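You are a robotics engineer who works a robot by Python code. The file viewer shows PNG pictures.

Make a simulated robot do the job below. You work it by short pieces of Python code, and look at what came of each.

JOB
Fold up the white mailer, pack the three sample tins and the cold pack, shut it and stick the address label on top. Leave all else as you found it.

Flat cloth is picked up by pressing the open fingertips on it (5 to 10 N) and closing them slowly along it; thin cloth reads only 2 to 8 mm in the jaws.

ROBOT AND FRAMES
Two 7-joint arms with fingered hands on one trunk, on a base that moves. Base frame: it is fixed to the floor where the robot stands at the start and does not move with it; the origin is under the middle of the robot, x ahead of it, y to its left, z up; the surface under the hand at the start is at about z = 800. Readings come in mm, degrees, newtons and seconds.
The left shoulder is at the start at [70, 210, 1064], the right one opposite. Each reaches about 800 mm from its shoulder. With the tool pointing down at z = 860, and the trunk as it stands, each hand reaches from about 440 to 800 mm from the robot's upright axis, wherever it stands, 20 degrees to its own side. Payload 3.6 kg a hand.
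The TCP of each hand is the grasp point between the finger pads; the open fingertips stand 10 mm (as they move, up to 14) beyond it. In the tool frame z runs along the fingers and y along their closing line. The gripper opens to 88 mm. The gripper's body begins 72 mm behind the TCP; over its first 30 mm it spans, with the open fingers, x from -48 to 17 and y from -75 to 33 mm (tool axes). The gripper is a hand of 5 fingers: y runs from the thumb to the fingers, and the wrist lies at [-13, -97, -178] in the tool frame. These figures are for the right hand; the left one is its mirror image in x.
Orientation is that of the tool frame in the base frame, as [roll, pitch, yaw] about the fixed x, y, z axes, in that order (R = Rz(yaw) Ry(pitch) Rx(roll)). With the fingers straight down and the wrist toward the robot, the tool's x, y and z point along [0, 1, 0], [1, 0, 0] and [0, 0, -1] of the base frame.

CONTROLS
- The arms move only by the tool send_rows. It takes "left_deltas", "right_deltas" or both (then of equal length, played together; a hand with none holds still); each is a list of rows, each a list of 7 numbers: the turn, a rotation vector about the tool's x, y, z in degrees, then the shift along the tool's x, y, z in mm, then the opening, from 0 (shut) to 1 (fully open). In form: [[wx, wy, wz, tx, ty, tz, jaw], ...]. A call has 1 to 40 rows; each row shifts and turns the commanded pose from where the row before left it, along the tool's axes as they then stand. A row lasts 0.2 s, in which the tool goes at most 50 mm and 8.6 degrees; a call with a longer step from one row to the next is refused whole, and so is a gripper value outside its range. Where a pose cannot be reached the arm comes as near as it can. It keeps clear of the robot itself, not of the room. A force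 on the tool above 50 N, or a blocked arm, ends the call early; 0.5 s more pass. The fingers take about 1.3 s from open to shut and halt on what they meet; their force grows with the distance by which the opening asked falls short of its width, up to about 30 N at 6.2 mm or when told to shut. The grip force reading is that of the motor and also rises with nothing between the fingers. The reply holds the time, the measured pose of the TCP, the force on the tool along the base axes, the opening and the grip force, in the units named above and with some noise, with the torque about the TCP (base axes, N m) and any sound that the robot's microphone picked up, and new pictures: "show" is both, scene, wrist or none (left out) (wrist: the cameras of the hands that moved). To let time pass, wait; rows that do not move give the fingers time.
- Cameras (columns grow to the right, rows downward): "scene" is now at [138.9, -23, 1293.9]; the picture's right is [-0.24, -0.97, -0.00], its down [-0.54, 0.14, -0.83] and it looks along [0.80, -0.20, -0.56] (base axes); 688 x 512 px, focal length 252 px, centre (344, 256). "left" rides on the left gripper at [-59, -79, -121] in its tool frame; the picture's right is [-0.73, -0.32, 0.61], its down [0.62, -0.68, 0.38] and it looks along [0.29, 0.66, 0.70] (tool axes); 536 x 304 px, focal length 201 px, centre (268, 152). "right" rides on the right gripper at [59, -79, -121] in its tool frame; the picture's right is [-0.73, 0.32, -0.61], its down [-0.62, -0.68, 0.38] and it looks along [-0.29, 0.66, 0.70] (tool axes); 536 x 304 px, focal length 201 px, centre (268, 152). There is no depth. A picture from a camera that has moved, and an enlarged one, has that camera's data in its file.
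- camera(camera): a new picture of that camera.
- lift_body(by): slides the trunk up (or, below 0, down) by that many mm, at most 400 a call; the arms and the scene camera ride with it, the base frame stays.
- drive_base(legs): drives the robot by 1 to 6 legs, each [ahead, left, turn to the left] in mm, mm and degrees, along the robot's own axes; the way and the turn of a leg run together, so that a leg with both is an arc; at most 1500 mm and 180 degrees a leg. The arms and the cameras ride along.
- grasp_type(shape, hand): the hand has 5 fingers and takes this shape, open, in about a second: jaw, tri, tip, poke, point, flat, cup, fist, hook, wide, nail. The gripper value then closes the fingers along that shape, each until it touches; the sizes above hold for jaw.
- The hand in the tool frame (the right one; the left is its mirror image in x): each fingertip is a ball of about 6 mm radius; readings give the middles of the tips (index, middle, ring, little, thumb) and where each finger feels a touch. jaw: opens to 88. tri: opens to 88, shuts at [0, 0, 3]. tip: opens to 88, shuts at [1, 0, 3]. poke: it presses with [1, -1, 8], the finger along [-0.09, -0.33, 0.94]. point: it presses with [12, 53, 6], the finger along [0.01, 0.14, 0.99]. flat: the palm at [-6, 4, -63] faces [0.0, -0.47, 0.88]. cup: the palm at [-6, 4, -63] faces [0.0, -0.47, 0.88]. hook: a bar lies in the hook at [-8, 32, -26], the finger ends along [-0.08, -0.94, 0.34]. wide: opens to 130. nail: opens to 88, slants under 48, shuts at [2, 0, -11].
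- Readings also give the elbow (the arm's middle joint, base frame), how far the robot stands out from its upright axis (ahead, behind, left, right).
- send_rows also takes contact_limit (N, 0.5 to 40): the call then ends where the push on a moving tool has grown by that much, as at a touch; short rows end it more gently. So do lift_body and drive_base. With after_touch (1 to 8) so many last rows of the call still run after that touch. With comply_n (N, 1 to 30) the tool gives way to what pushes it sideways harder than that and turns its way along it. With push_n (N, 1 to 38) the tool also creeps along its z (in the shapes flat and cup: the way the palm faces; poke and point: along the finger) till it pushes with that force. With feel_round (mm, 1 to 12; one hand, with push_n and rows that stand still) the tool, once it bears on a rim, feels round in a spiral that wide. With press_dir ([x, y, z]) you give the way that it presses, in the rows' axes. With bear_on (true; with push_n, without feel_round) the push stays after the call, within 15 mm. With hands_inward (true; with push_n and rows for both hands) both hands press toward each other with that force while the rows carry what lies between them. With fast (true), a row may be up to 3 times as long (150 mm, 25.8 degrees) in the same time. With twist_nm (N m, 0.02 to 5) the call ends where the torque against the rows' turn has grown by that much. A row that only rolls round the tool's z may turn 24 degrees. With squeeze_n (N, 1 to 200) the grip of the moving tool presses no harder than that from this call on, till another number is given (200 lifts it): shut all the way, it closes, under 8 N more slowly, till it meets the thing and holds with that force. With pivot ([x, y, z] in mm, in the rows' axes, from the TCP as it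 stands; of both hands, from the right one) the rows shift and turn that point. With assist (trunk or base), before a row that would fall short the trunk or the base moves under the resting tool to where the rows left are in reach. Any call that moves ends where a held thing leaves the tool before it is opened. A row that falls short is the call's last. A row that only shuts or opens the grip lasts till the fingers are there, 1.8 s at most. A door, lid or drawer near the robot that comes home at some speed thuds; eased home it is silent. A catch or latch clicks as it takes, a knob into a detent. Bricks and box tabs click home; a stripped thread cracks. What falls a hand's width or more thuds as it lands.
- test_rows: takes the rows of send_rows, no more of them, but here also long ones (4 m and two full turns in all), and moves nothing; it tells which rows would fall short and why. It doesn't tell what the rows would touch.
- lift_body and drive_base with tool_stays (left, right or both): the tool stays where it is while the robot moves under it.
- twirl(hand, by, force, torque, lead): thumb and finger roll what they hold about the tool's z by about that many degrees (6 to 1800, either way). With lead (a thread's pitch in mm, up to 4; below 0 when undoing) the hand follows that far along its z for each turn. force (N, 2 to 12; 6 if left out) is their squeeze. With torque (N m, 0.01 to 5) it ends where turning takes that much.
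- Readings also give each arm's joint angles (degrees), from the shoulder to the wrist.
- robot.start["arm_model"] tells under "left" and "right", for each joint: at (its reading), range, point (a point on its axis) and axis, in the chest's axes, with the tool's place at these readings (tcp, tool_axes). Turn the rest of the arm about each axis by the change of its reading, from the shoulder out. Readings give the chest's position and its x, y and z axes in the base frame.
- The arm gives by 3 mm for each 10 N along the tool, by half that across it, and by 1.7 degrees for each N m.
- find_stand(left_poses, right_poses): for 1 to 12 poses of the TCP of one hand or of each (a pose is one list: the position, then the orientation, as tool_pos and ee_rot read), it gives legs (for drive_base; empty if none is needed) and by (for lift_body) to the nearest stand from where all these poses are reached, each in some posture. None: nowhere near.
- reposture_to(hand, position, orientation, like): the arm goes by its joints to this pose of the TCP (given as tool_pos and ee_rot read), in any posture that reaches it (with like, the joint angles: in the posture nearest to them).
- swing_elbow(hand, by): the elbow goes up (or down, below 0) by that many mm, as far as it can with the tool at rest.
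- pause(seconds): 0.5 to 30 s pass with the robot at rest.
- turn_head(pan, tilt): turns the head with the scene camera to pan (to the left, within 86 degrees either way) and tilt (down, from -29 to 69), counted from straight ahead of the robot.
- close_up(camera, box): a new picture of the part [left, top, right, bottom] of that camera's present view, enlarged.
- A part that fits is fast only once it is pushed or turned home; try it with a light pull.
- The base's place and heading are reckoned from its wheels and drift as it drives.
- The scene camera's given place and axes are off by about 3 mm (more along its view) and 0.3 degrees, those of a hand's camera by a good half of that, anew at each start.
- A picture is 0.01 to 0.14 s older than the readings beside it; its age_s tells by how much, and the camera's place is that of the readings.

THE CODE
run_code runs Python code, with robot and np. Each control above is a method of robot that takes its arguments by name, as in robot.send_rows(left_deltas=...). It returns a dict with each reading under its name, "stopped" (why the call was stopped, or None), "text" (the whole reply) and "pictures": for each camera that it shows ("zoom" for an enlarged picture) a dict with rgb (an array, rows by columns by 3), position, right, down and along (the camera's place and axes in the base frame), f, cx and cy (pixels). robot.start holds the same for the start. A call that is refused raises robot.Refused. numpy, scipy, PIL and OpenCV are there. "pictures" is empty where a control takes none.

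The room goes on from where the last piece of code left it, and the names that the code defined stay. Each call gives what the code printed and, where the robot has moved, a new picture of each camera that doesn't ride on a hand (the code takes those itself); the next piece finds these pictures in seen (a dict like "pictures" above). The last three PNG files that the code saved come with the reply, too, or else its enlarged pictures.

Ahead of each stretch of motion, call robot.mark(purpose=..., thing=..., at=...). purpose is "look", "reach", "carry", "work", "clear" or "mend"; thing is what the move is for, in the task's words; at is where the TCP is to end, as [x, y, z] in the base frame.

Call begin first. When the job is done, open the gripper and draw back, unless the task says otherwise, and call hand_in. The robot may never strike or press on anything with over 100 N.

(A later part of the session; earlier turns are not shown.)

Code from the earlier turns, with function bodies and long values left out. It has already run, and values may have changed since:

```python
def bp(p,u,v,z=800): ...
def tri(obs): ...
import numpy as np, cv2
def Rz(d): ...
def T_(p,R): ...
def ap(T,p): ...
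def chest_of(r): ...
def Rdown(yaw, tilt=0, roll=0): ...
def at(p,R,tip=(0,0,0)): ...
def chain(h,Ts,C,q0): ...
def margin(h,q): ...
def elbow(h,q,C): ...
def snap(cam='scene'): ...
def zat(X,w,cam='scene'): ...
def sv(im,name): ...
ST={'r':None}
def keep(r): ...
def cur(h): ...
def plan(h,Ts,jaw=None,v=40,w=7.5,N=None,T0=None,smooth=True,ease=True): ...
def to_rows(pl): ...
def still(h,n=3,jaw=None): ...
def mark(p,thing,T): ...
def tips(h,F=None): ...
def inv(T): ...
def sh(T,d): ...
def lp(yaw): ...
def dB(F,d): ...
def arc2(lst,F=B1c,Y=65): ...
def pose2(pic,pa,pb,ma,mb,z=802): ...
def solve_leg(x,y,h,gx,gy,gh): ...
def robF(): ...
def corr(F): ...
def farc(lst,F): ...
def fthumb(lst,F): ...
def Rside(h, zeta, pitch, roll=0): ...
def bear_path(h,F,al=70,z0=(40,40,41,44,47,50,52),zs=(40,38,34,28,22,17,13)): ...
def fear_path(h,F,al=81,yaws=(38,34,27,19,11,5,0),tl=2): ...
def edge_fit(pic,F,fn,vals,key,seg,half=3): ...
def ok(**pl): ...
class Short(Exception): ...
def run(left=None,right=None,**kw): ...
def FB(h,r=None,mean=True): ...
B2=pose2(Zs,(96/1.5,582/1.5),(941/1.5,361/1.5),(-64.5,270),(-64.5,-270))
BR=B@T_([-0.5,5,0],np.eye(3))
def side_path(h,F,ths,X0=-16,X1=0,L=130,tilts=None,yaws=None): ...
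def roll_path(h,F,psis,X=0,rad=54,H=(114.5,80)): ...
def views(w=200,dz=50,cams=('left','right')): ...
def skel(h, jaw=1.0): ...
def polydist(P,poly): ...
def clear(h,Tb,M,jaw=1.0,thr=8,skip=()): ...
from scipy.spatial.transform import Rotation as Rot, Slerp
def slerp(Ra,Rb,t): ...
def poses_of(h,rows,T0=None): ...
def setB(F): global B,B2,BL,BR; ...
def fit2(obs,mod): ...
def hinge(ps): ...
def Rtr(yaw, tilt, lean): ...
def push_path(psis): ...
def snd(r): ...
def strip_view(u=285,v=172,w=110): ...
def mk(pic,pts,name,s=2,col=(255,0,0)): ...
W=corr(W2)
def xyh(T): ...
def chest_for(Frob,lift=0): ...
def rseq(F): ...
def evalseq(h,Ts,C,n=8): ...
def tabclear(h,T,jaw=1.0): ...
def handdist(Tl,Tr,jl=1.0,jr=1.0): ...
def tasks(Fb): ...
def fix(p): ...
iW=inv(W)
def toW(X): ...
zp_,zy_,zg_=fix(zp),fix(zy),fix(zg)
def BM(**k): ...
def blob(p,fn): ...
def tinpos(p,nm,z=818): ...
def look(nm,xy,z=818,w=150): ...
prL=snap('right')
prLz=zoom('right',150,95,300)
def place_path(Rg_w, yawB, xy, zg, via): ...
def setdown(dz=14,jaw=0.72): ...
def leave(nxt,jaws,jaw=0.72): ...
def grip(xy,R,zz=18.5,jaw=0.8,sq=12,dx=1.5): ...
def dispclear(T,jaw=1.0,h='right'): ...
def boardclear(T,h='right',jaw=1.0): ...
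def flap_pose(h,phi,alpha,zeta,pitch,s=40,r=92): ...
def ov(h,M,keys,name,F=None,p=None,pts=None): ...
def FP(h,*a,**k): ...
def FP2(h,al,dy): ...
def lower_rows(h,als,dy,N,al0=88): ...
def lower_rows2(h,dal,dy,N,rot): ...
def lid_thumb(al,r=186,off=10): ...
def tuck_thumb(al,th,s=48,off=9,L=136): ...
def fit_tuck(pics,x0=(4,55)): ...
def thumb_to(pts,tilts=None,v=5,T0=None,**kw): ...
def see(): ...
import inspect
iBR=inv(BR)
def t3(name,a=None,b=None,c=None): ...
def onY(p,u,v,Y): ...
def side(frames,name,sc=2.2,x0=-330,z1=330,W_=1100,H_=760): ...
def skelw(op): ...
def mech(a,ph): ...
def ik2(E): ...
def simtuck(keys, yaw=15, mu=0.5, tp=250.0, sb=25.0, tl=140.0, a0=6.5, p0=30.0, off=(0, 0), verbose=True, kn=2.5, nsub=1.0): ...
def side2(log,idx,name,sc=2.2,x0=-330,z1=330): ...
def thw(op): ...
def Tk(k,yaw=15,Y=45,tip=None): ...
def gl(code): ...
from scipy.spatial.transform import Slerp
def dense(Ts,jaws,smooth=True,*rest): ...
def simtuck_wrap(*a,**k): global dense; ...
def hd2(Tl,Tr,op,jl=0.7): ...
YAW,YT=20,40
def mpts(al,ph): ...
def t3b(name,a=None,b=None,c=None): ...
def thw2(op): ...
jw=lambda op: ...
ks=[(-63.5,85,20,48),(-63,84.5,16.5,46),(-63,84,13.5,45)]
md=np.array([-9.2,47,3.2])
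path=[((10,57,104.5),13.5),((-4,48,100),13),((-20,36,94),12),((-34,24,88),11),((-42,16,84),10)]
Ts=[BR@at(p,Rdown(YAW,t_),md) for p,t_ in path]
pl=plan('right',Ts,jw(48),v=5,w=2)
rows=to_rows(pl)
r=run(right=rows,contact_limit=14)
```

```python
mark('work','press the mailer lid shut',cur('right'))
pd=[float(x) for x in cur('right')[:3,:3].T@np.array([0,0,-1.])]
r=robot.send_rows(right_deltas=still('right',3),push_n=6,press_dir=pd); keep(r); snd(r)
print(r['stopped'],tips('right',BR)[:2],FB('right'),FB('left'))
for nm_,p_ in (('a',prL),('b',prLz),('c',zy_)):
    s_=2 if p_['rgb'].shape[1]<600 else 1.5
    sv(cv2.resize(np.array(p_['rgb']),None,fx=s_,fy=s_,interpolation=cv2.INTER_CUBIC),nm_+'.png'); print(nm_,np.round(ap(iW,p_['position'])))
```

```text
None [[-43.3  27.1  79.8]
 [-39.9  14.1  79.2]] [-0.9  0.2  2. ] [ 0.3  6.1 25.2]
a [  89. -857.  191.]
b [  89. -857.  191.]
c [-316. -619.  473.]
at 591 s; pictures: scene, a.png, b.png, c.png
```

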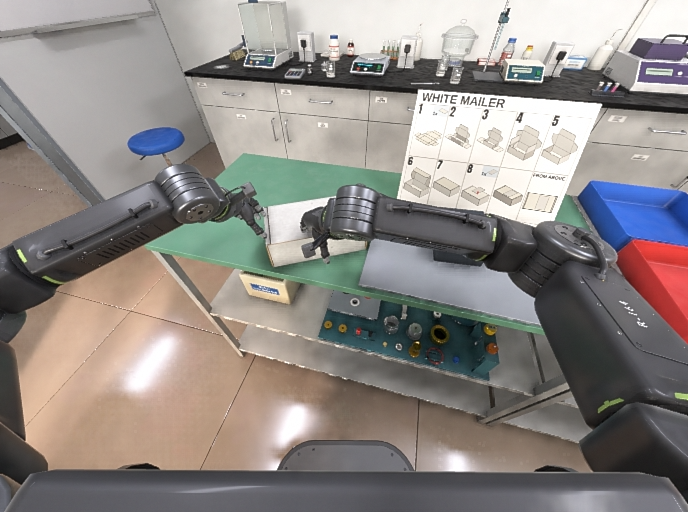

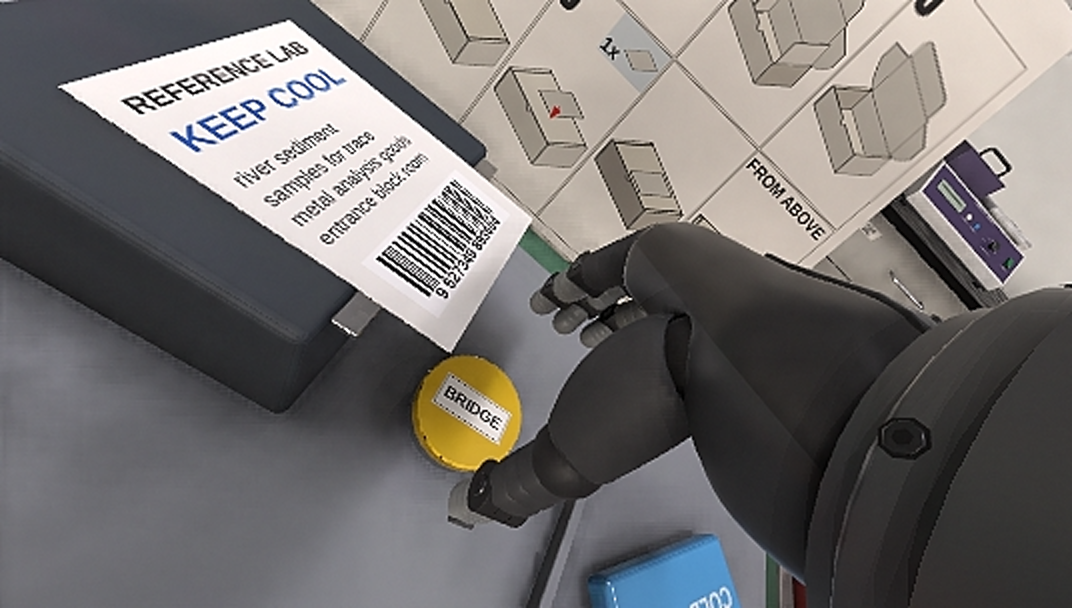

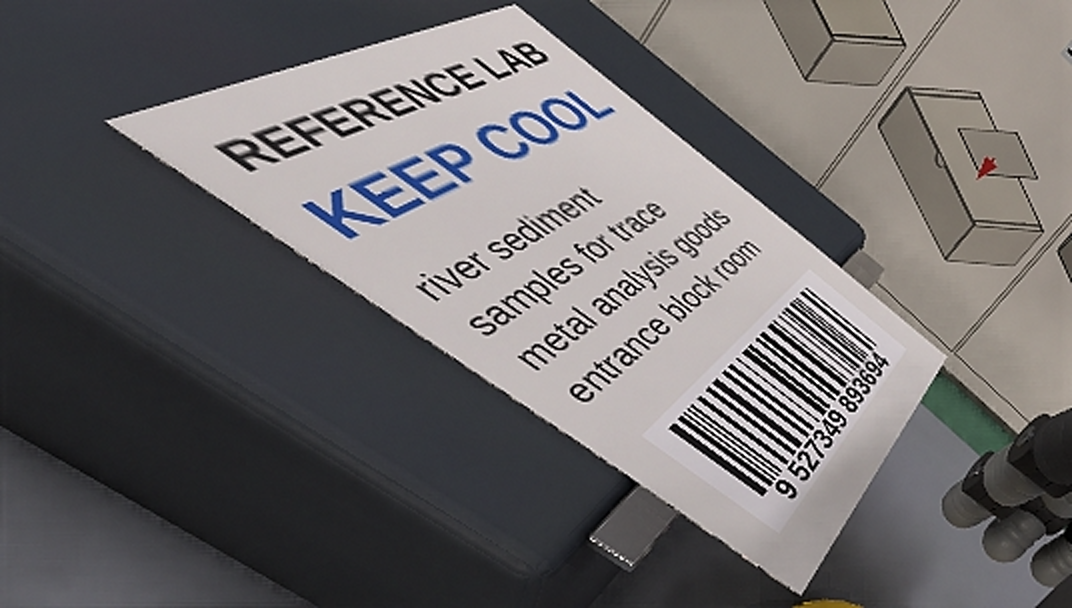

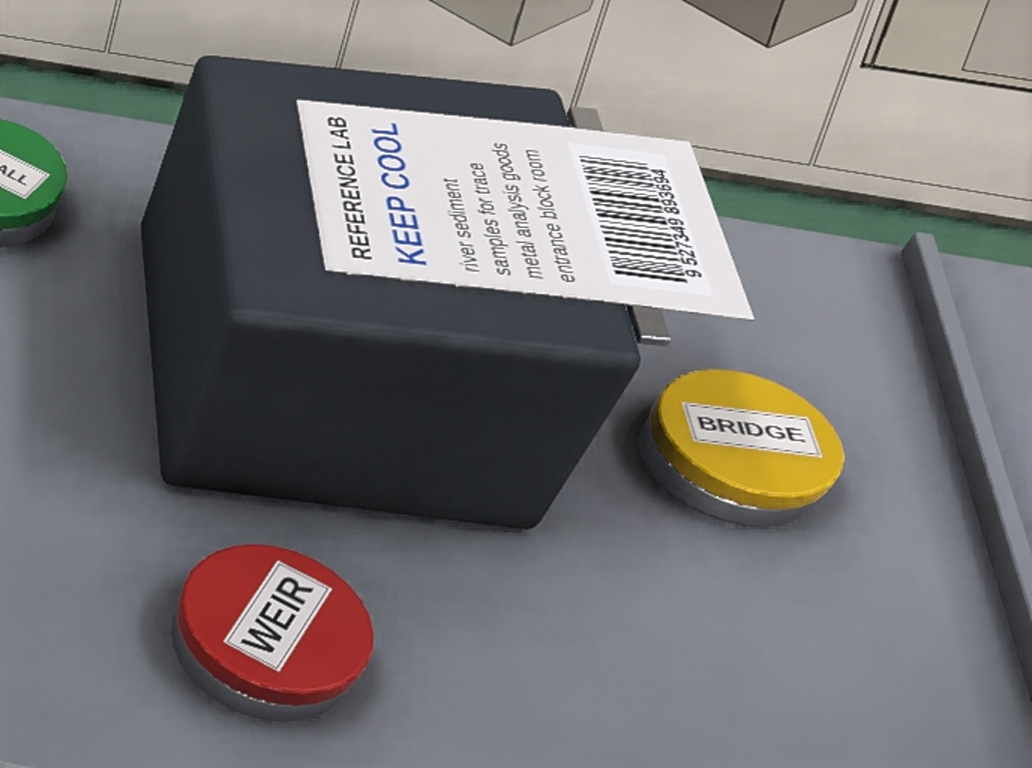

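```python
def t2(a,c,name):
    X,e=tri([(prLz,a[0]/2,a[1]/2),(fix(zy_),c[0]/1.5,c[1]/1.5)]); q=ap(iW,X); print(name,np.round(q,1),np.round(e,1)); return q
cA=t2((804,595),(753,319),'free near'); cB=t2((946,355),(690,141),'free far'); cC=t2((105,121),(325,270),'top near'); cD=t2((515,5),(297,100),'top far')
p1=t2((634,563),(670,337),'plate near outer'); p2=t2((591,536),(641,335),'plate near inner'); p3=t2((883,268),(594,108),'plate far outer')
print(np.linalg.norm(cA-cB),np.linalg.norm(cC-cD),np.linalg.norm(cA-cC),np.linalg.norm(cB-cD))
for zz in (76,78,80,82,84):
    q=[ap(iW,bp(prLz,u/2,v/2,800+zz)) for u,v in ((804,595),(946,355),(515,5),(105,121),(634,563),(883,268))]
    print(zz,np.round(q,1)[:,:2].tolist(),np.round([np.linalg.norm(q[i]-q[(i+1)%4]) for i in range(4)],1))
for zz in (78,82):
    q=[ap(iW,bp(fix(zy_),u/1.5,v/1.5,800+zz)) for u,v in ((753,319),(690,141),(297,100),(325,270),(670,337),(594,108))]
    print('scene',zz,np.round(q,1)[:,:2].tolist(),np.round([np.linalg.norm(q[i]-q[(i+1)%4]) for i in range(4)],1))
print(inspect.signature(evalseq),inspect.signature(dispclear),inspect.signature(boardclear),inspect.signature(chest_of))
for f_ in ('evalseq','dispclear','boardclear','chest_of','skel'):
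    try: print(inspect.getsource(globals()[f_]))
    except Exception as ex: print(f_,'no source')
```

```text
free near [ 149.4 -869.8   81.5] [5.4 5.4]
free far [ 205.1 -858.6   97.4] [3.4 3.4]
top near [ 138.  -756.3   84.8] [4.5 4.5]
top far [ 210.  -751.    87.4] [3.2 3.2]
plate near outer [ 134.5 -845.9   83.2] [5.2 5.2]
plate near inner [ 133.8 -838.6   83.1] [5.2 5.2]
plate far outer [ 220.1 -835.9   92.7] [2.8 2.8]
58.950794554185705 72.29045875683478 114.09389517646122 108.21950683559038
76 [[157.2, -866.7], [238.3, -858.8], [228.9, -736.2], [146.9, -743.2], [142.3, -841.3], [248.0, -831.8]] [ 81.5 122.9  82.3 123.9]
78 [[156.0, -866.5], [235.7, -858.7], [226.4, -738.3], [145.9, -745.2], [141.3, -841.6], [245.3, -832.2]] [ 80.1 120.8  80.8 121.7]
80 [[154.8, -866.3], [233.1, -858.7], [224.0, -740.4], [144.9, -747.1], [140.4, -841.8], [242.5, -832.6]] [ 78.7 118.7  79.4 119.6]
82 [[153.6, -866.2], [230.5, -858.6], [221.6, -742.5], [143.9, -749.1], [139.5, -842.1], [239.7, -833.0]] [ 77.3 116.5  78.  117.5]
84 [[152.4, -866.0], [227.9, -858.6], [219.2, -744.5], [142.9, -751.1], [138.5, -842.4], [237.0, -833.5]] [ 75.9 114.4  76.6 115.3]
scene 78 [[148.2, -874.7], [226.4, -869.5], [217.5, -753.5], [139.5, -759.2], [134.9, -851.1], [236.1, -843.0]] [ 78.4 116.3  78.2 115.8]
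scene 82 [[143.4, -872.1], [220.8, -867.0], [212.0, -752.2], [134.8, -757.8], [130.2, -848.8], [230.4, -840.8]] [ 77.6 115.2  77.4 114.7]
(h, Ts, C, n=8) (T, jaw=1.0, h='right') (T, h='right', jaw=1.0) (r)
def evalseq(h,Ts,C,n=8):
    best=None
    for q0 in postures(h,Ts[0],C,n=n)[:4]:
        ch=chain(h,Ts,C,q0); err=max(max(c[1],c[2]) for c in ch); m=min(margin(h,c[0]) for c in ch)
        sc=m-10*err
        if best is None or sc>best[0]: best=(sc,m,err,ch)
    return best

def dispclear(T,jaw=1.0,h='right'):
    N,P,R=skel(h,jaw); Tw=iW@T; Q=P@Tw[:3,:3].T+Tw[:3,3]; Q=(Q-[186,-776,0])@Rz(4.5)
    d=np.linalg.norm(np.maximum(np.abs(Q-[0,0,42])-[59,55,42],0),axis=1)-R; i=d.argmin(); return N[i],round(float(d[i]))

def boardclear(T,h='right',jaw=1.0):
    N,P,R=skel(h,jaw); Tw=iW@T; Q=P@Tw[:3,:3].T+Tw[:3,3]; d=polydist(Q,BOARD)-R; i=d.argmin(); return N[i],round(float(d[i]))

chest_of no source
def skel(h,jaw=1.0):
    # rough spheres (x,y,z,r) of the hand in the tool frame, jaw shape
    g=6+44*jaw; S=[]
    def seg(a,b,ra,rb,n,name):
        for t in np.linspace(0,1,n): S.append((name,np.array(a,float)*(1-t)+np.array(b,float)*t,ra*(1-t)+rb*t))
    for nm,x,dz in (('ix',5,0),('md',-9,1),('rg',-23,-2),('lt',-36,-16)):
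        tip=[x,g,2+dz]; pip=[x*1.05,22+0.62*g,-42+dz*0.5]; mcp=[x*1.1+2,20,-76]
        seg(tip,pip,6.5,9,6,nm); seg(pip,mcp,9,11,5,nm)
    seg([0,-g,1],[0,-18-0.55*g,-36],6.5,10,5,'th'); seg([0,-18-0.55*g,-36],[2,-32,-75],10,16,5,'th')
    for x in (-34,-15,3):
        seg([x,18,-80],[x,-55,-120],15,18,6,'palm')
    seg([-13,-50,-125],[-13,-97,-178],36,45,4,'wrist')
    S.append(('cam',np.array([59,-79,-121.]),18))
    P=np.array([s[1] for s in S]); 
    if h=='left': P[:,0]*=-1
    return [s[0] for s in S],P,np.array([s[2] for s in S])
at 591 s; pictures: none, as the robot has not moved
```

```python
Lf=W@T_([190.1,-862.3,84],Rz(94.5))
def Rl(t,dl): return Rdown(0,t)@Rot.from_euler('y',dl,degrees=True).as_matrix()
Cn=chest_of(ST['r']); print(ST['r']['chest position'],ST['r']['trunk travel left (down, up)'])
PIN=np.array([0,0,3.])
for t_ in (50,58,65):
    for dl in (0,-10,-20,-30,-40):
        G=Lf@at([12,0,0],Rl(t_,dl),PIN); Gp=sh(G,dB(Lf,[-45,15,0])); Gu=sh(G,dB(Lf,[10,0,70]))
        S1=BR@at([-25,-2,135],Rl(t_,dl),PIN); S2=BR@at([-42,-2,92],Rl(t_,dl),PIN); S3=BR@at([-80,-2,92],Rl(t_,dl),PIN)
        a=evalseq('right',[Gp,G,Gu],Cn); b=evalseq('right',[S1,S2,S3],Cn)
        f_=lambda a: None if a is None else (round(a[1]),round(a[2],1),np.round(a[3][1][0]).astype(int).tolist())
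        print(t_,dl,'pick',f_(a),'stick',f_(b))
print(ST['r']['right_joint angles'])
print([j['range'] for j in robot.start['arm_model']['right']['joints']] if 'joints' in robot.start['arm_model']['right'] else robot.start['arm_model']['right'])
```

```text
[1438.8, -304.4, 1059.9] [-598.0, 342.0]
50 0 pick None stick (22, np.float64(0.0), [25, 2, -46, 110, -32, -55, 43])
50 -10 pick None stick (17, np.float64(0.0), [25, -3, -48, 107, -44, -61, 41])
50 -20 pick (5, np.float64(0.0), [54, 67, -63, 65, -6, 69, 65]) stick (12, np.float64(0.0), [25, -8, -50, 102, -55, -66, 40])
50 -30 pick (16, np.float64(0.0), [42, 71, -54, 75, -1, 57, 55]) stick (8, np.float64(0.0), [25, -13, -51, 95, 115, 70, -140])
50 -40 pick (27, np.float64(0.0), [18, 68, -25, 84, -8, 47, 52]) stick (3, np.float64(0.0), [25, -18, -50, 87, -77, -72, 39])
58 0 pick None stick (23, np.float64(0.0), [23, 4, -48, 108, -44, -47, 54])
58 -10 pick None stick (20, np.float64(0.0), [24, 0, -51, 105, -54, -55, 53])
58 -20 pick None stick (16, np.float64(0.0), [24, -5, -53, 100, -64, -62, 52])
58 -30 pick (12, np.float64(0.0), [37, 68, -49, 72, 4, 62, 54]) stick (10, np.float64(0.0), [23, -11, -52, 93, -74, -66, 50])
58 -40 pick (22, np.float64(0.0), [24, 70, -37, 81, 10, 51, 42]) stick (4, np.float64(0.0), [24, -17, -51, 85, -85, -71, 50])
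65 0 pick None stick (28, np.float64(0.0), [30, 11, -59, 106, 124, 51, -106])
65 -10 pick None stick (23, np.float64(0.0), [27, 4, -57, 102, -63, -56, 67])
65 -20 pick None stick (18, np.float64(0.0), [24, -3, -55, 97, -73, -60, 62])
65 -30 pick (9, np.float64(0.0), [31, 64, -40, 69, 4, 65, 55]) stick (12, np.float64(0.0), [23, -10, -53, 90, -83, -65, 60])
65 -40 pick (19, np.float64(0.0), [21, 66, -34, 78, 13, 55, 42]) stick (6, np.float64(0.0), [23, -16, -52, 81, -92, -70, 60])
[76.2, 22.0, -79.5, 108.2, 42.7, -69.4, 54.1]
{'at': [11.46, 114.02, 9.94, 116.05, 103.07, -65.42, 30.66], 'range': [[-66.0, 170.0], [-23.0, 147.0], [-147.0, 147.0], [2.0, 144.0], [-164.0, 164.0], [-81.0, 81.0], [-172.0, 172.0]], 'point': [[67.6, -141.3, 0.4], [67.6, -209.2, 0.5], [60.1, -293.3, 37.3], [69.7, -487.3, 133.3], [161.0, -467.0, 161.4], [334.1, -375.0, 189.4], [367.4, -375.0, 145.5]], 'axis': [[0.0, -1.0, 0.001], [-0.9796, -0.0002, -0.2008], [-0.0817, -0.913, 0.3996], [-0.3498, 0.4017, 0.8463], [0.8744, 0.4644, 0.141], [0.4067, -0.8597, 0.3091], [0.6044, -0.0004, -0.7967]], 'slides': [False, False, False, False, False, False, False], 'tcp': [431.6, -362.5, 11.8], 'tool_axes': [[-0.0006, 1.0, -0.001], [1.0, 0.0006, 0.0033], [0.0033, -0.001, -1.0]]}
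at 591 s; pictures: none, as the robot has not moved
```

```python
TL,DL=57,-30
RL=Rl(TL,DL); G=Lf@at([12,0,0],RL,PIN); RG=G[:3,:3]
Tc=cur('right'); print(np.round(ap(iW,Tc[:3,3])))
def Wp(p,R): return T_(ap(W,p),R)
Rs=lambda a,b,f: Slerp([0,1],Rot.from_matrix([a,b]))(f).as_matrix()
Gpre=sh(G,dB(Lf,[-52,18,38])); print(np.round(ap(iW,Gpre[:3,3])),np.round(ap(iW,G[:3,3])))
Ts=[sh(Tc,[0,0,18]),Wp([85,-540,140],Rs(Tc[:3,:3],RG,0.25)),Wp([115,-680,178],Rs(Tc[:3,:3],RG,0.6)),Wp([145,-810,178],Rs(Tc[:3,:3],RG,0.9)),Wp([168,-885,150],RG),Gpre]
q0=np.array(ST['r']['right_joint angles'])
pl=plan('right',Ts,[jw(48),0.55,0.45,0.4,0.35,0.35],v=35,w=6); rows=to_rows(pl); PS=poses_of('right',rows)
ch=chain('right',PS+[sh(G,dB(Lf,[-40,12,0])),G],Cn,q0)
for T,c in zip(PS+[sh(G,dB(Lf,[-40,12,0])),G],ch):
    N,P,R=skel('right',0.5); Q=P@(iW@T)[:3,:3].T+(iW@T)[:3,3]
    print(np.round(ap(iW,T[:3,3])),np.round(c[0]),round(margin('right',c[0])),'elb',np.round(ap(iW,elbow('right',c[0],Cn))),'wr',np.round(ap(iW@T,[-13,-97,-178])),dispclear(T,0.5),boardclear(T),clear('right',iBR@T,BM(lid=91,tuck=90,dust=(90,90)),0.9,12))
print(ok(right=pl))
```

```text
[  47. -458.   76.]
[ 174. -906.  123.] [ 188. -853.   85.]
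[  47. -458.   92.] [ 90.  23. -91. 108.  50. -62.  62.] 19 elb [  -9. -851.  259.] wr [ -27. -560.  252.] ('palm', 227) ('lt', 302) []
[  55. -474.  115.] [ 92.  28. -91. 111.  48. -58.  60.] 23 elb [ -12. -879.  270.] wr [ -23. -587.  265.] ('palm', 217) ('lt', 299) []
[  70. -501.  127.] [ 92.  35. -91. 115.  47. -53.  57.] 28 elb [ -19. -915.  270.] wr [ -12. -623.  267.] ('palm', 194) ('lt', 284) []
[  82. -530.  137.] [ 92.  42. -91. 118.  47. -47.  53.] 26 elb [ -31. -951.  268.] wr [  -2. -660.  267.] ('palm', 173) ('lt', 269) []
[  90. -560.  148.] [ 89.  49. -88. 120.  47. -42.  48.] 24 elb [ -48. -987.  259.] wr [   4. -700.  267.] ('th', 153) ('lt', 262) []
[  96. -590.  159.] [ 87.  56. -86. 122.  49. -35.  41.] 22 elb [  -70. -1020.   255.] wr [   9. -739.  267.] ('th', 129) ('lt', 259) []
[ 103. -621.  169.] [ 86.  63. -85. 123.  54. -27.  33.] 21 elb [  -94. -1048.   254.] wr [  15. -777.  265.] ('th', 106) ('lt', 260) []
[ 109. -653.  176.] [ 86.  70. -86. 122.  65. -18.  18.] 22 elb [ -119. -1072.   254.] wr [  23. -816.  260.] ('th', 88) ('rg', 260) []
[ 116. -685.  178.] [ 86.  75. -88. 120.  97. -11. -17.] 24 elb [ -143. -1090.   255.] wr [  31. -855.  249.] ('th', 73) ('rg', 258) []
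[ 123. -717.  178.] [ 53.  77. -53. 117. 128. -16. -54.] 27 elb [ -165. -1101.   221.] wr [  41. -893.  237.] ('th', 67) ('th', 254) []
[ 130. -749.  178.] [ 19.  68. -13. 112. 127. -30. -62.] 32 elb [ -183. -1094.   158.] wr [  52. -931.  224.] ('th', 66) ('th', 243) []
[ 138. -781.  178.] [ 13.  54.   5. 107. 120. -48. -64.] 33 elb [ -188. -1060.    93.] wr [  63. -967.  212.] ('th', 65) ('th', 233) []
[ 146. -813.  178.] [ 14.  47.  13. 100. 121. -59. -70.] 22 elb [ -184. -1039.    70.] wr [   76. -1003.   200.] ('th', 64) ('th', 221) []
[ 155. -844.  171.] [ 15.  46.  15.  92. 125. -66. -76.] 15 elb [ -181. -1036.    69.] wr [   88. -1035.   187.] ('th', 62) ('th', 208) []
[ 164. -873.  158.] [ 16.  48.  14.  84. 131. -70. -84.] 11 elb [ -178. -1040.    76.] wr [  100. -1065.   167.] ('th', 67) ('th', 191) []
[ 171. -897.  137.] [ 17.  49.  12.  75. 136. -74. -91.] 7 elb [ -175. -1045.    84.] wr [  109. -1090.   143.] ('th', 78) ('th', 173) []
[ 174. -906.  123.] [ 18.  50.  10.  72. 137. -76. -95.] 5 elb [ -174. -1046.    86.] wr [  111. -1099.   130.] ('ix', 75) ('th', 164) []
[ 179. -893.   85.] [  18.   47.    7.   68.  137.  -76. -100.] 5 elb [ -172. -1034.    74.] wr [  116. -1087.    92.] ('ix', 42) ('th', 145) []
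[ 188. -853.   85.] [ 20.  44.   5.  72. 133. -72. -98.] 9 elb [ -165. -1018.    63.] wr [  125. -1046.    92.] ('ix', 16) ('th', 138) []
True
at 591 s; pictures: scene
```

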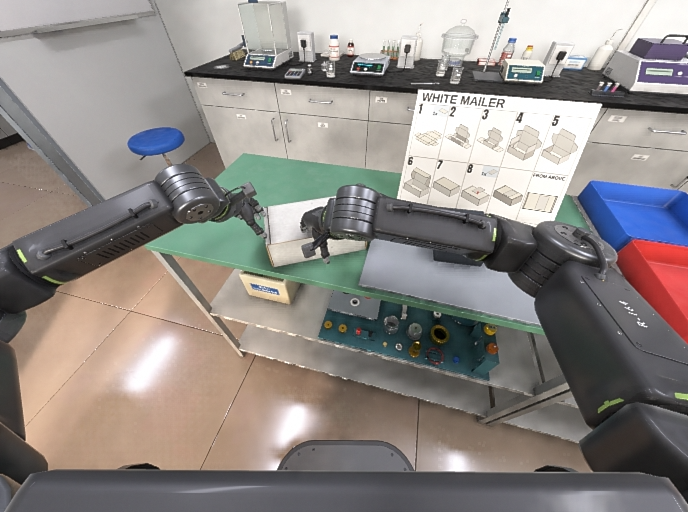

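```python
sc=seen['scene']
for nm_,(u,v) in {'red far-left rim':(615,243),'red near':(686,352),'blue left':(578,200),'blue rim':(590,182),'blue near':(620,243)}.items():
    print(nm_,[np.round(ap(iW,bp(sc,u,v,800+zz))).tolist() for zz in (0,60)])
TL,DL=53,-30
RL=Rl(TL,DL); G=Lf@at([12,0,0],RL,PIN); RG=G[:3,:3]
Gpre=sh(G,dB(Lf,[-45,18,38]))
Ts=[sh(Tc,[0,0,18]),Wp([85,-540,140],Rs(Tc[:3,:3],RG,0.25)),Wp([115,-680,172],Rs(Tc[:3,:3],RG,0.6)),Wp([145,-810,172],Rs(Tc[:3,:3],RG,0.9)),Wp([165,-880,148],RG),Gpre]
S1=BR@at([-25,-2,140],RL,PIN); S2=BR@at([-42,-2,92],RL,PIN); S3=BR@at([-80,-2,92],RL,PIN)
back=[sh(G,dB(Lf,[-35,12,0])),G,sh(G,dB(Lf,[10,0,70])),Wp([160,-760,200],Rs(RG,S1[:3,:3],0.15)),Wp([130,-600,200],Rs(RG,S1[:3,:3],0.55)),S1,S2,S3]
pl=plan('right',Ts+back,0.4,v=60,w=12); rows=to_rows(pl); print(len(rows))
t_=robot.test_rows(right_deltas=rows); print(t_['text'][:900])
```

```text
red far-left rim [[320.0, -1193.0, 0.0], [240.0, -1120.0, 60.0]]
red near [[24.0, -1192.0, 0.0], [-19.0, -1119.0, 60.0]]
blue left [[510.0, -1167.0, 0.0], [405.0, -1096.0, 60.0]]
blue rim [[635.0, -1243.0, 0.0], [515.0, -1163.0, 60.0]]
blue near [[323.0, -1206.0, 0.0], [243.0, -1131.0, 60.0]]
23
right hand would fall short: row 18, 19, 20 (row 18: joint 5 at its end (1 is at the shoulder); short by 15.0 mm and 2.0 degrees; another posture of the arm reaches the last pose; with assist the robot looks for a place from which the rows are in reach)
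right fingertips at the last pose, as now bent (base frame): [[895.0, -420.0, 927.0], [896.0, -407.0, 930.0], [902.0, -394.0, 935.0], [915.0, -385.0, 941.0], [952.0, -399.0, 851.0]]
at 591 s; pictures: scene
```

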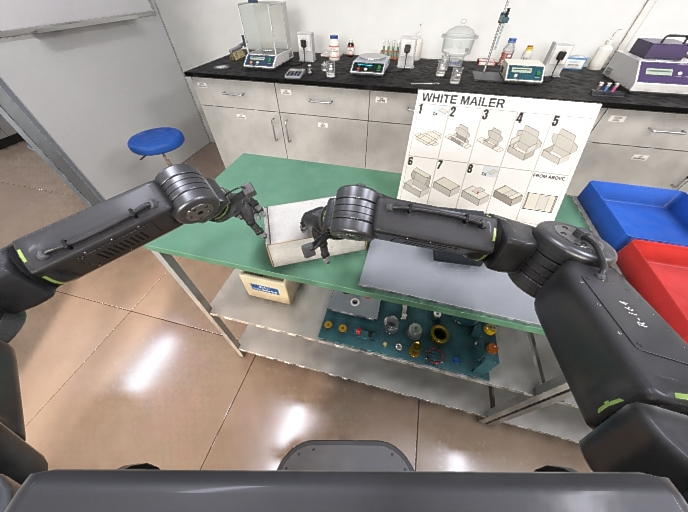

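```python
zq=robot.close_up(camera='scene',box=[500,165,688,305])['pictures']['zoom']; sv(cv2.resize(zq['rgb'],None,fx=1.5,fy=1.5,interpolation=cv2.INTER_CUBIC),'a.png')
zq2=robot.close_up(camera='scene',box=[540,270,688,380])['pictures']['zoom']; sv(cv2.resize(zq2['rgb'],None,fx=1.5,fy=1.5,interpolation=cv2.INTER_CUBIC),'b.png')
pics=[(k,np.round(ap(iW,v['position'])).tolist()) for k,v in globals().items() if isinstance(v,dict) and 'rgb' in v and 'position' in v]
print(pics)
```

```text
[('S0', [895.0, -707.0, 494.0]), ('Z0', [895.0, -707.0, 494.0]), ('ZB', [895.0, -707.0, 494.0]), ('z', [-309.0, -617.0, 469.0]), ('L0', [578.0, -798.0, 426.0]), ('A', [895.0, -707.0, 494.0]), ('Z1', [943.0, -637.0, 488.0]), ('Z2', [423.0, 318.0, 473.0]), ('Zc', [433.0, 270.0, 473.0]), ('Za', [432.0, 270.0, 472.0]), ('Zb', [433.0, 270.0, 473.0]), ('Zf', [432.0, 270.0, 472.0]), ('Zq', [432.0, 270.0, 472.0]), ('Zq2', [432.0, 270.0, 472.0]), ('Zk', [432.0, 270.0, 472.0]), ('Zm', [432.0, 270.0, 472.0]), ('Zs', [-332.0, -397.0, 475.0]), ('p_', [-316.0, -619.0, 473.0]), ('Zi', [-331.0, -396.0, 471.0]), ('pl_', [5.0, -366.0, 217.0]), ('pr_', [-61.0, -333.0, 199.0]), ('Zl', [-215.0, -38.0, -30.0]), ('ps', [-315.0, -616.0, 472.0]), ('pr', [-65.0, -491.0, 184.0]), ('za', [-139.0, -500.0, 97.0]), ('zb', [7.0, -368.0, 220.0]), ('zl', [-24.0, -118.0, 142.0]), ('zr', [-37.0, -994.0, 285.0]), ('zr2', [-80.0, -276.0, 143.0]), ('zm', [-333.0, -396.0, 475.0]), ('zf', [-319.0, -619.0, 473.0]), ('zp', [-306.0, -618.0, 473.0]), ('zy', [-306.0, -618.0, 473.0]), ('zg', [-306.0, -618.0, 473.0]), ('zp_', [-316.0, -619.0, 473.0]), ('zy_', [-316.0, -619.0, 473.0]), ('zg_', [-316.0, -619.0, 473.0]), ('prL', [89.0, -857.0, 191.0]), ('prLz', [89.0, -857.0, 191.0]), ('z2', [-305.0, -617.0, 471.0]), ('zr_', [-304.0, -615.0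, 473.0]), ('zl_', [-304.0, -615.0, 473.0]), ('zc', [-309.0, -617.0, 473.0]), ('zz_', [-309.0, -617.0, 472.0]), ('sc', [-309.0, -617.0, 469.0]), ('zq', [-309.0, -617.0, 469.0]), ('zq2', [-309.0, -617.0, 469.0])]
at 591 s; pictures: a.png, b.png
```

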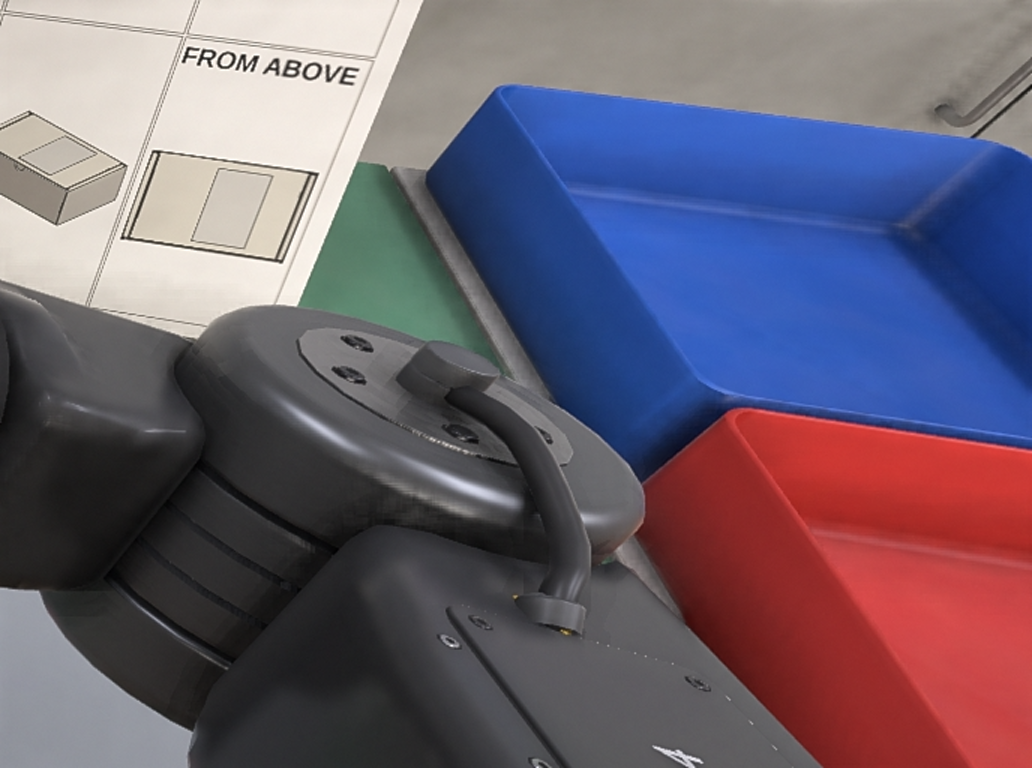

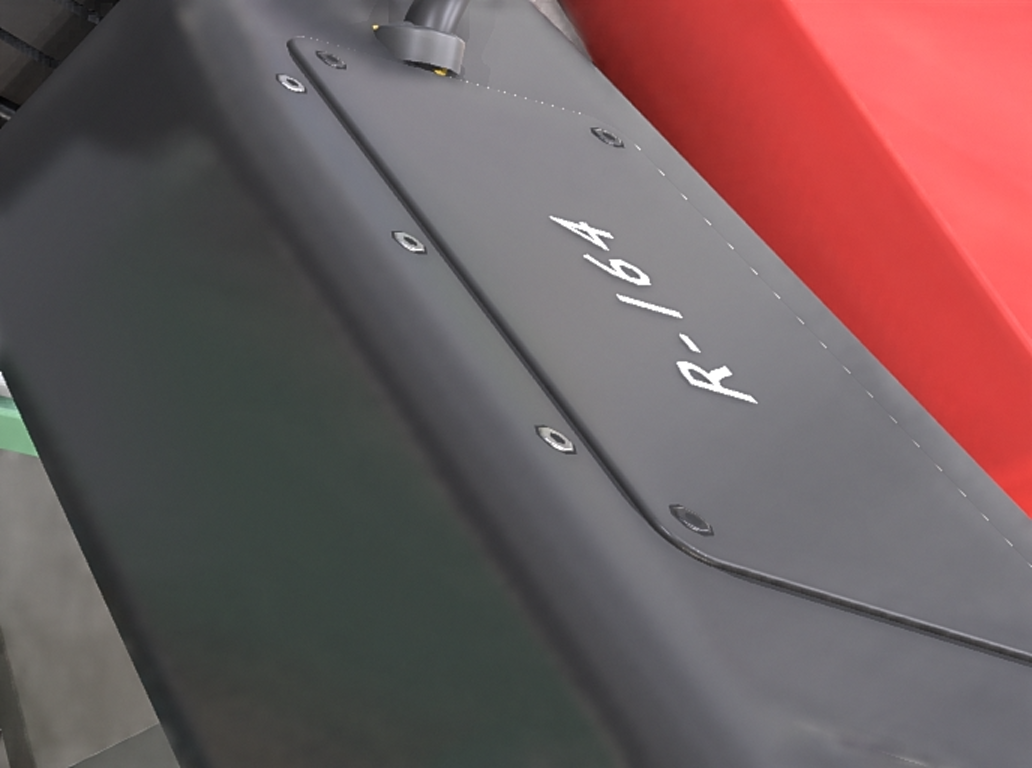

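```python
def Rw(yaw,tilt,dl): return W[:3,:3]@Rz(yaw)@Rl(tilt,dl)
byaw=xyh(iW@BR)[2]; print(byaw)
y0,t0=byaw+20,10
def outp(ft,fy):
    P_=[[85,-540,140],[115,-680,172],[145,-810,172]]; out=[sh(Tc,[0,0,18])]
    for p,a,b in zip(P_,ft,fy): out.append(Wp(p,Rw(y0+(94.5-y0)*b,t0+(TL-t0)*a,DL*b)))
    return out+[Wp([165,-880,148],RG),Gpre]
def backp(dips,fy,zs=(205,205)):
    out=[sh(G,dB(Lf,[-35,12,0])),G,sh(G,dB(Lf,[10,0,70]))]
    for p,d,b in zip([[160,-760,zs[0]],[130,-600,zs[1]]],dips,fy): out.append(Wp(p,Rw(94.5+(byaw-94.5)*b,TL-d,DL)))
    return out+[S1,S2,S3]
def trial(Ts):
    pl=plan('right',Ts,0.4,v=45,w=8); rows=to_rows(pl); PS=poses_of('right',rows)
    ch=chain('right',PS,Cn,q0); Q=np.array([c[0] for c in ch]); trav=np.abs(np.diff(Q,axis=0))
    t_=robot.test_rows(right_deltas=rows[:40])['text']
    k=int(np.argmin([np.linalg.norm(T[:3,3]-G[:3,3]) for T in PS]))
    return len(rows),round(trav.sum()),round(trav.max()),np.round(Q[k]).astype(int).tolist(),np.round(Q[-1]).astype(int).tolist(),round(max(c[1] for c in ch),1),'OK' if 'every row' in t_ else t_[28:110]
for ft,fy in (((0.25,0.6,0.9),(0.25,0.6,0.9)),((0.4,0.9,1.0),(0.1,0.35,0.8)),((0.6,1.0,1.0),(0.1,0.3,0.7)),((0.1,0.3,0.7),(0.3,0.7,1))):
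    for dips,fy2 in (((0,0),(0.15,0.55)),((10,20),(0.15,0.5)),((20,25),(0.15,0.5))):
        print(ft,dips,trial(outp(ft,fy)+backp(dips,fy2)))
```

```text
28.4
(0.25, 0.6, 0.9) (0, 0) (29, 1460, 49, [20, 46, 4, 77, 131, -69, -94], [16, -12, -51, 103, -73, -67, 39], np.float64(0.0), ' row 23, 24, 25, 26 (row 23: joint 5 at its end (1 is at the shoulder); short by 3')
(0.25, 0.6, 0.9) (10, 20) (30, 1621, 46, [20, 46, 4, 75, 131, -70, -96], [16, -12, -51, 103, -73, -67, 39], np.float64(0.0), 'OK')
(0.25, 0.6, 0.9) (20, 25) (31, 1683, 45, [20, 46, 4, 74, 132, -70, -97], [130, -21, -143, 107, 45, -79, 136], np.float64(42.1), " row 28, 29, 30, 31 (row 28: the arm would meet the robot's body; short by 19.0 mm")
(0.4, 0.9, 1.0) (0, 0) (30, 1069, 22, [55, 73, -73, 73, 11, 60, 48], [16, -12, -51, 103, -73, -67, 39], np.float64(0.0), 'OK')
(0.4, 0.9, 1.0) (10, 20) (30, 1410, 55, [55, 73, -73, 75, 11, 59, 49], [130, -21, -143, 107, 45, -79, 136], np.float64(42.1), " row 27, 28, 29, 30 (row 27: the arm would meet the robot's body; short by 22.0 mm")
(0.4, 0.9, 1.0) (20, 25) (31, 1421, 78, [55, 73, -73, 74, 11, 59, 48], [-15, -21, -23, 109, -162, -11, 115], np.float64(104.2), ' row 24, 25, 26, 27, 28, 29 (row 24: joint 6, 7 at its end (1 is at the shoulder);')
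(0.6, 1.0, 1.0) (0, 0) (30, 1335, 31, [27, 65, -27, 77, -16, 58, 67], [16, -12, -51, 103, -73, -67, 39], np.float64(0.0), 'OK')
(0.6, 1.0, 1.0) (10, 20) (31, 1501, 60, [27, 65, -28, 75, -15, 59, 65], [-15, -21, -23, 109, -162, -11, 115], np.float64(104.2), ' row 24, 25, 26, 27, 28, 29 (row 24: joint 5, 7 at its end (1 is at the shoulder);')
(0.6, 1.0, 1.0) (20, 25) (32, 1512, 53, [26, 64, -28, 75, -16, 59, 65], [-15, -21, -23, 109, -162, -11, 115], np.float64(104.2), ' row 24, 25, 26, 27, 28, 29, 30 (row 24: joint 6, 7 at its end (1 is at the should')
(0.1, 0.3, 0.7) (0, 0) (29, 1430, 36, [20, 46, 4, 77, 131, -69, -94], [16, -12, -51, 103, -73, -67, 39], np.float64(0.0), ' row 23, 24, 25, 26 (row 23: joint 5 at its end (1 is at the shoulder); short by 3')
(0.1, 0.3, 0.7) (10, 20) (30, 1585, 37, [20, 46, 4, 75, 131, -70, -96], [16, -12, -51, 103, -73, -67, 39], np.float64(0.0), 'OK')
(0.1, 0.3, 0.7) (20, 25) (31, 1644, 41, [20, 46, 4, 75, 131, -70, -97], [130, -21, -143, 107, 45, -79, 136], np.float64(42.1), " row 28, 29, 30, 31 (row 28: the arm would meet the robot's body; short by 19.0 mm")
at 591 s; pictures: scene
```

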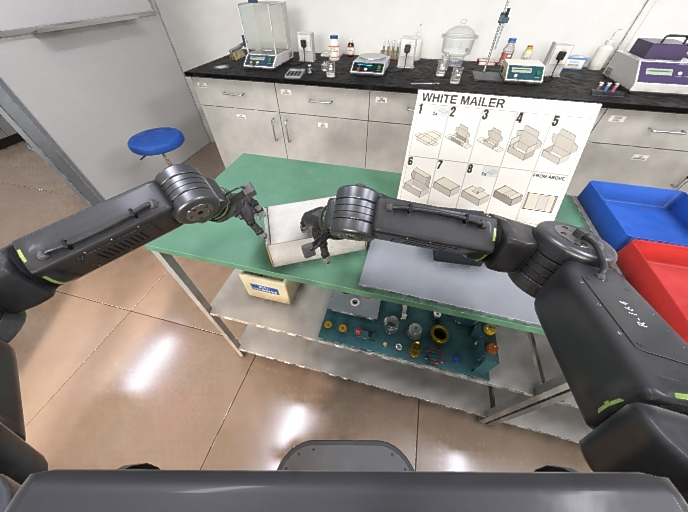

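```python
Ts=outp((0.4,0.9,1.0),(0.1,0.35,0.8))
pl=plan('right',Ts,[jw(48),0.5,0.42,0.36,0.33,0.33],v=32,w=6); rows=to_rows(pl); PS=poses_of('right',rows)
Mc=BM(lid=91,tuck=90,dust=(90,90))
worst=[(dispclear(T,0.5)[1],boardclear(T)[1],clear('right',iBR@T,Mc,0.9,12),handdist(cur('left'),T,0.7,0.8)) for T in PS]
print(len(rows),min(w[0] for w in worst),min(w[1] for w in worst),[w[2] for w in worst if w[2]],min(w[3] for w in worst))
assert min(w[0] for w in worst)>25 and not any(w[2] for w in worst[1:])
mark('reach','address label',Gpre)
r=run(right=pl); snd(r)
print(r['right_fingertips'],r['right_elbow'],np.round(ap(iW,r['right_elbow'])))
z=zat(ap(B2,[0,0,70]),170); sv(z['rgb'],'z.png')
pr=snap('right'); mk(pr,[ap(Lf,p) for p in [(0,38,0),(0,-38,0),(114.3,38,0),(114.3,-38,0),(12,0,0)]],'r.png')
zL=zat(ap(Lf,[20,0,0]),90); mk(fix(zL),[ap(Lf,p) for p in [(0,38,0),(0,-38,0),(114.3,38,0),(114.3,-38,0)]]+[ap(cur('right'),p) for p in r['right_fingertips']],'c.png',s=1.5)
```

```text
18 58 166 [] 71
t 596.2 stopped: None
 right pos [880.4, 42.6, 923.5] rot [123.4, 17.3, -29.8] F [-0.6, -0.5, 0.1] M [0.03, -0.04, 0.04] open 42.6 grip 0.1 q [76.9, 80.2, -96.3, 75.6, 16.3, 64.5, 49.5]
   left_still pressing with: 26
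   left_touch: [[-5.3, 41.8, 8.5], -, -, -, [-2.1, -39.7, 8.7]]
   right joints allow a turn about the tool's z of: [70.0, -30.0]
[[5.1, 27.5, 2.7], [-8.6, 26.2, 3.0], [-23.2, 27.6, 0.2], [-34.4, 29.5, -10.2], [-0.3, -27.9, 2.7]] [1249.5, 187.6, 1040.4] [ -164. -1103.   240.]
at 596 s; pictures: scene, z.png, r.png, c.png
```

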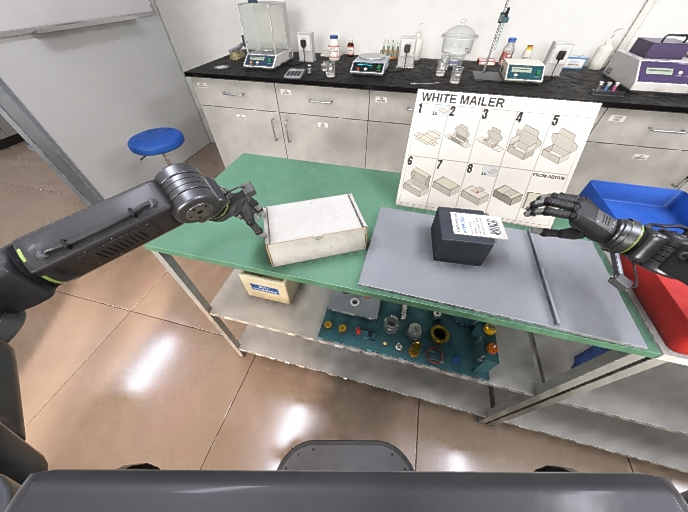

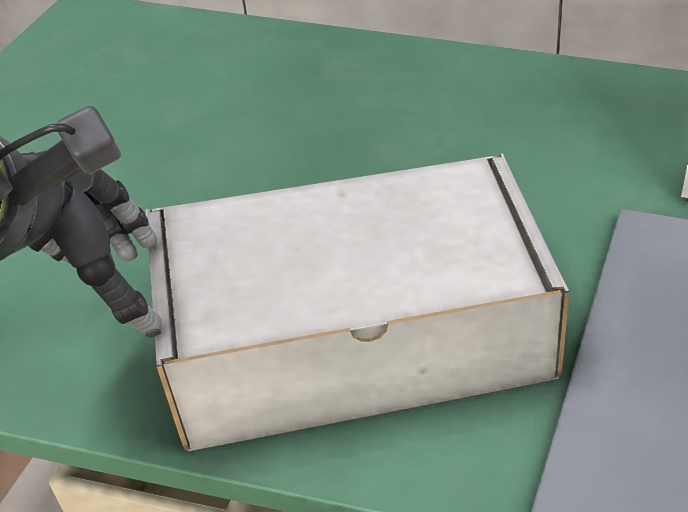

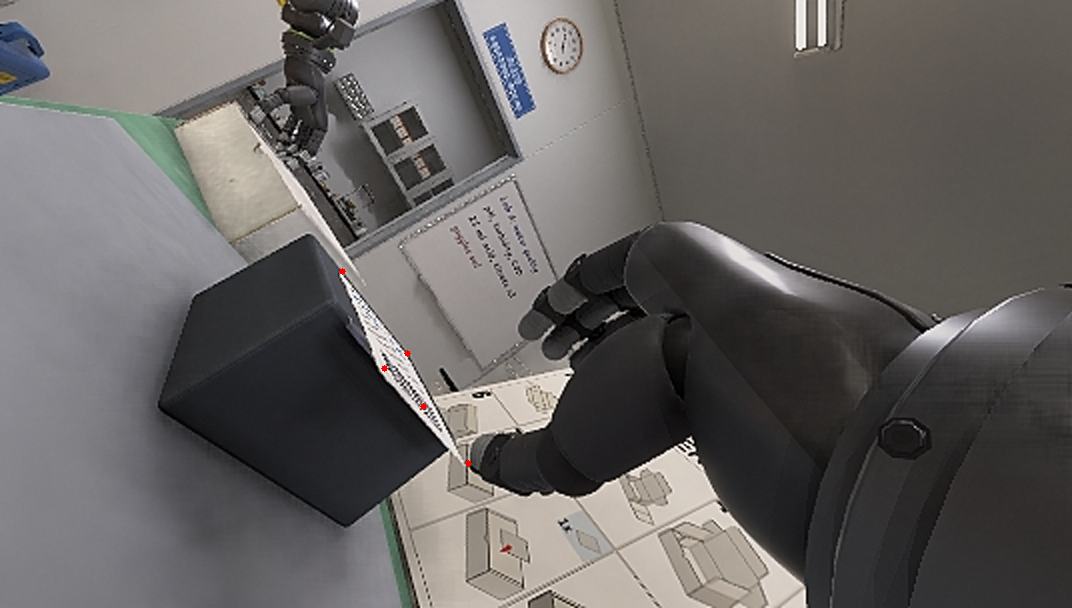

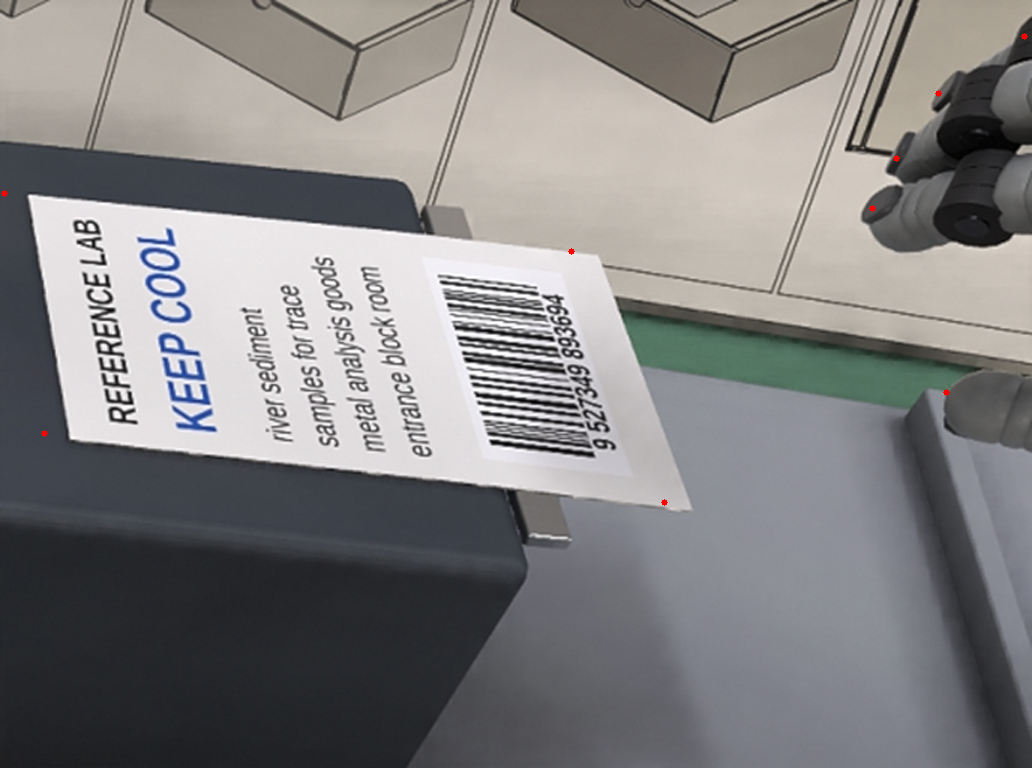

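```python
G=Lf@at([15,0,1],RL,PIN)
Ts=[Lf@at([-16,9,10],RL,PIN),G]
print([dispclear(T,j) for T,j in ((Ts[0],0.45),(G,0.45),(G,0.0))])
mark('reach','address label',G)
pl=plan('right',Ts,[0.3,0.27],v=14,w=6); rows=to_rows(pl); print(len(rows))
r=run(right=rows)
print(np.round([ap(inv(Lf)@cur('right'),p) for p in r['right_fingertips']],1),r['right_force'])
pr0=robot.close_up(camera='right',box=[130,110,350,235])['pictures']['zoom']; sv(cv2.resize(pr0['rgb'],None,fx=2,fy=2,interpolation=cv2.INTER_CUBIC),'r.png')
zL=zat(ap(Lf,[30,0,0]),90); sv(cv2.resize(zL['rgb'],None,fx=1.5,fy=1.5,interpolation=cv2.INTER_CUBIC),'c.png')
```

```text
[('ix', 36), ('ix', 14), ('ix', 6)]
6
t 597.9 stopped: None
 right pos [860.6, -0.3, 886.2] rot [122.9, 17.7, -30.0] F [-0.3, 0.2, 0.0] M [-0.01, -0.02, -0.03] open 36.3 grip 0.0 q [71.9, 74.0, -95.8, 75.7, 20.6, 60.2, 42.0]
   left_still pressing with: 26
   left_touch: [[-4.7, 40.7, 9.3], -, -, -, [-1.7, -40.2, 9.3]]
   right joints allow a turn about the tool's z of: [70.0, -50.0]
[[ 29.1   4.6  17.1]
 [ 24.   -7.2  22.3]
 [ 16.4 -18.1  28. ]
 [  5.4 -23.2  38.1]
 [ -1.5   0.3 -17.9]] [-0.3, 0.2, 0.0]
at 598 s; pictures: scene, r.png, c.png
```

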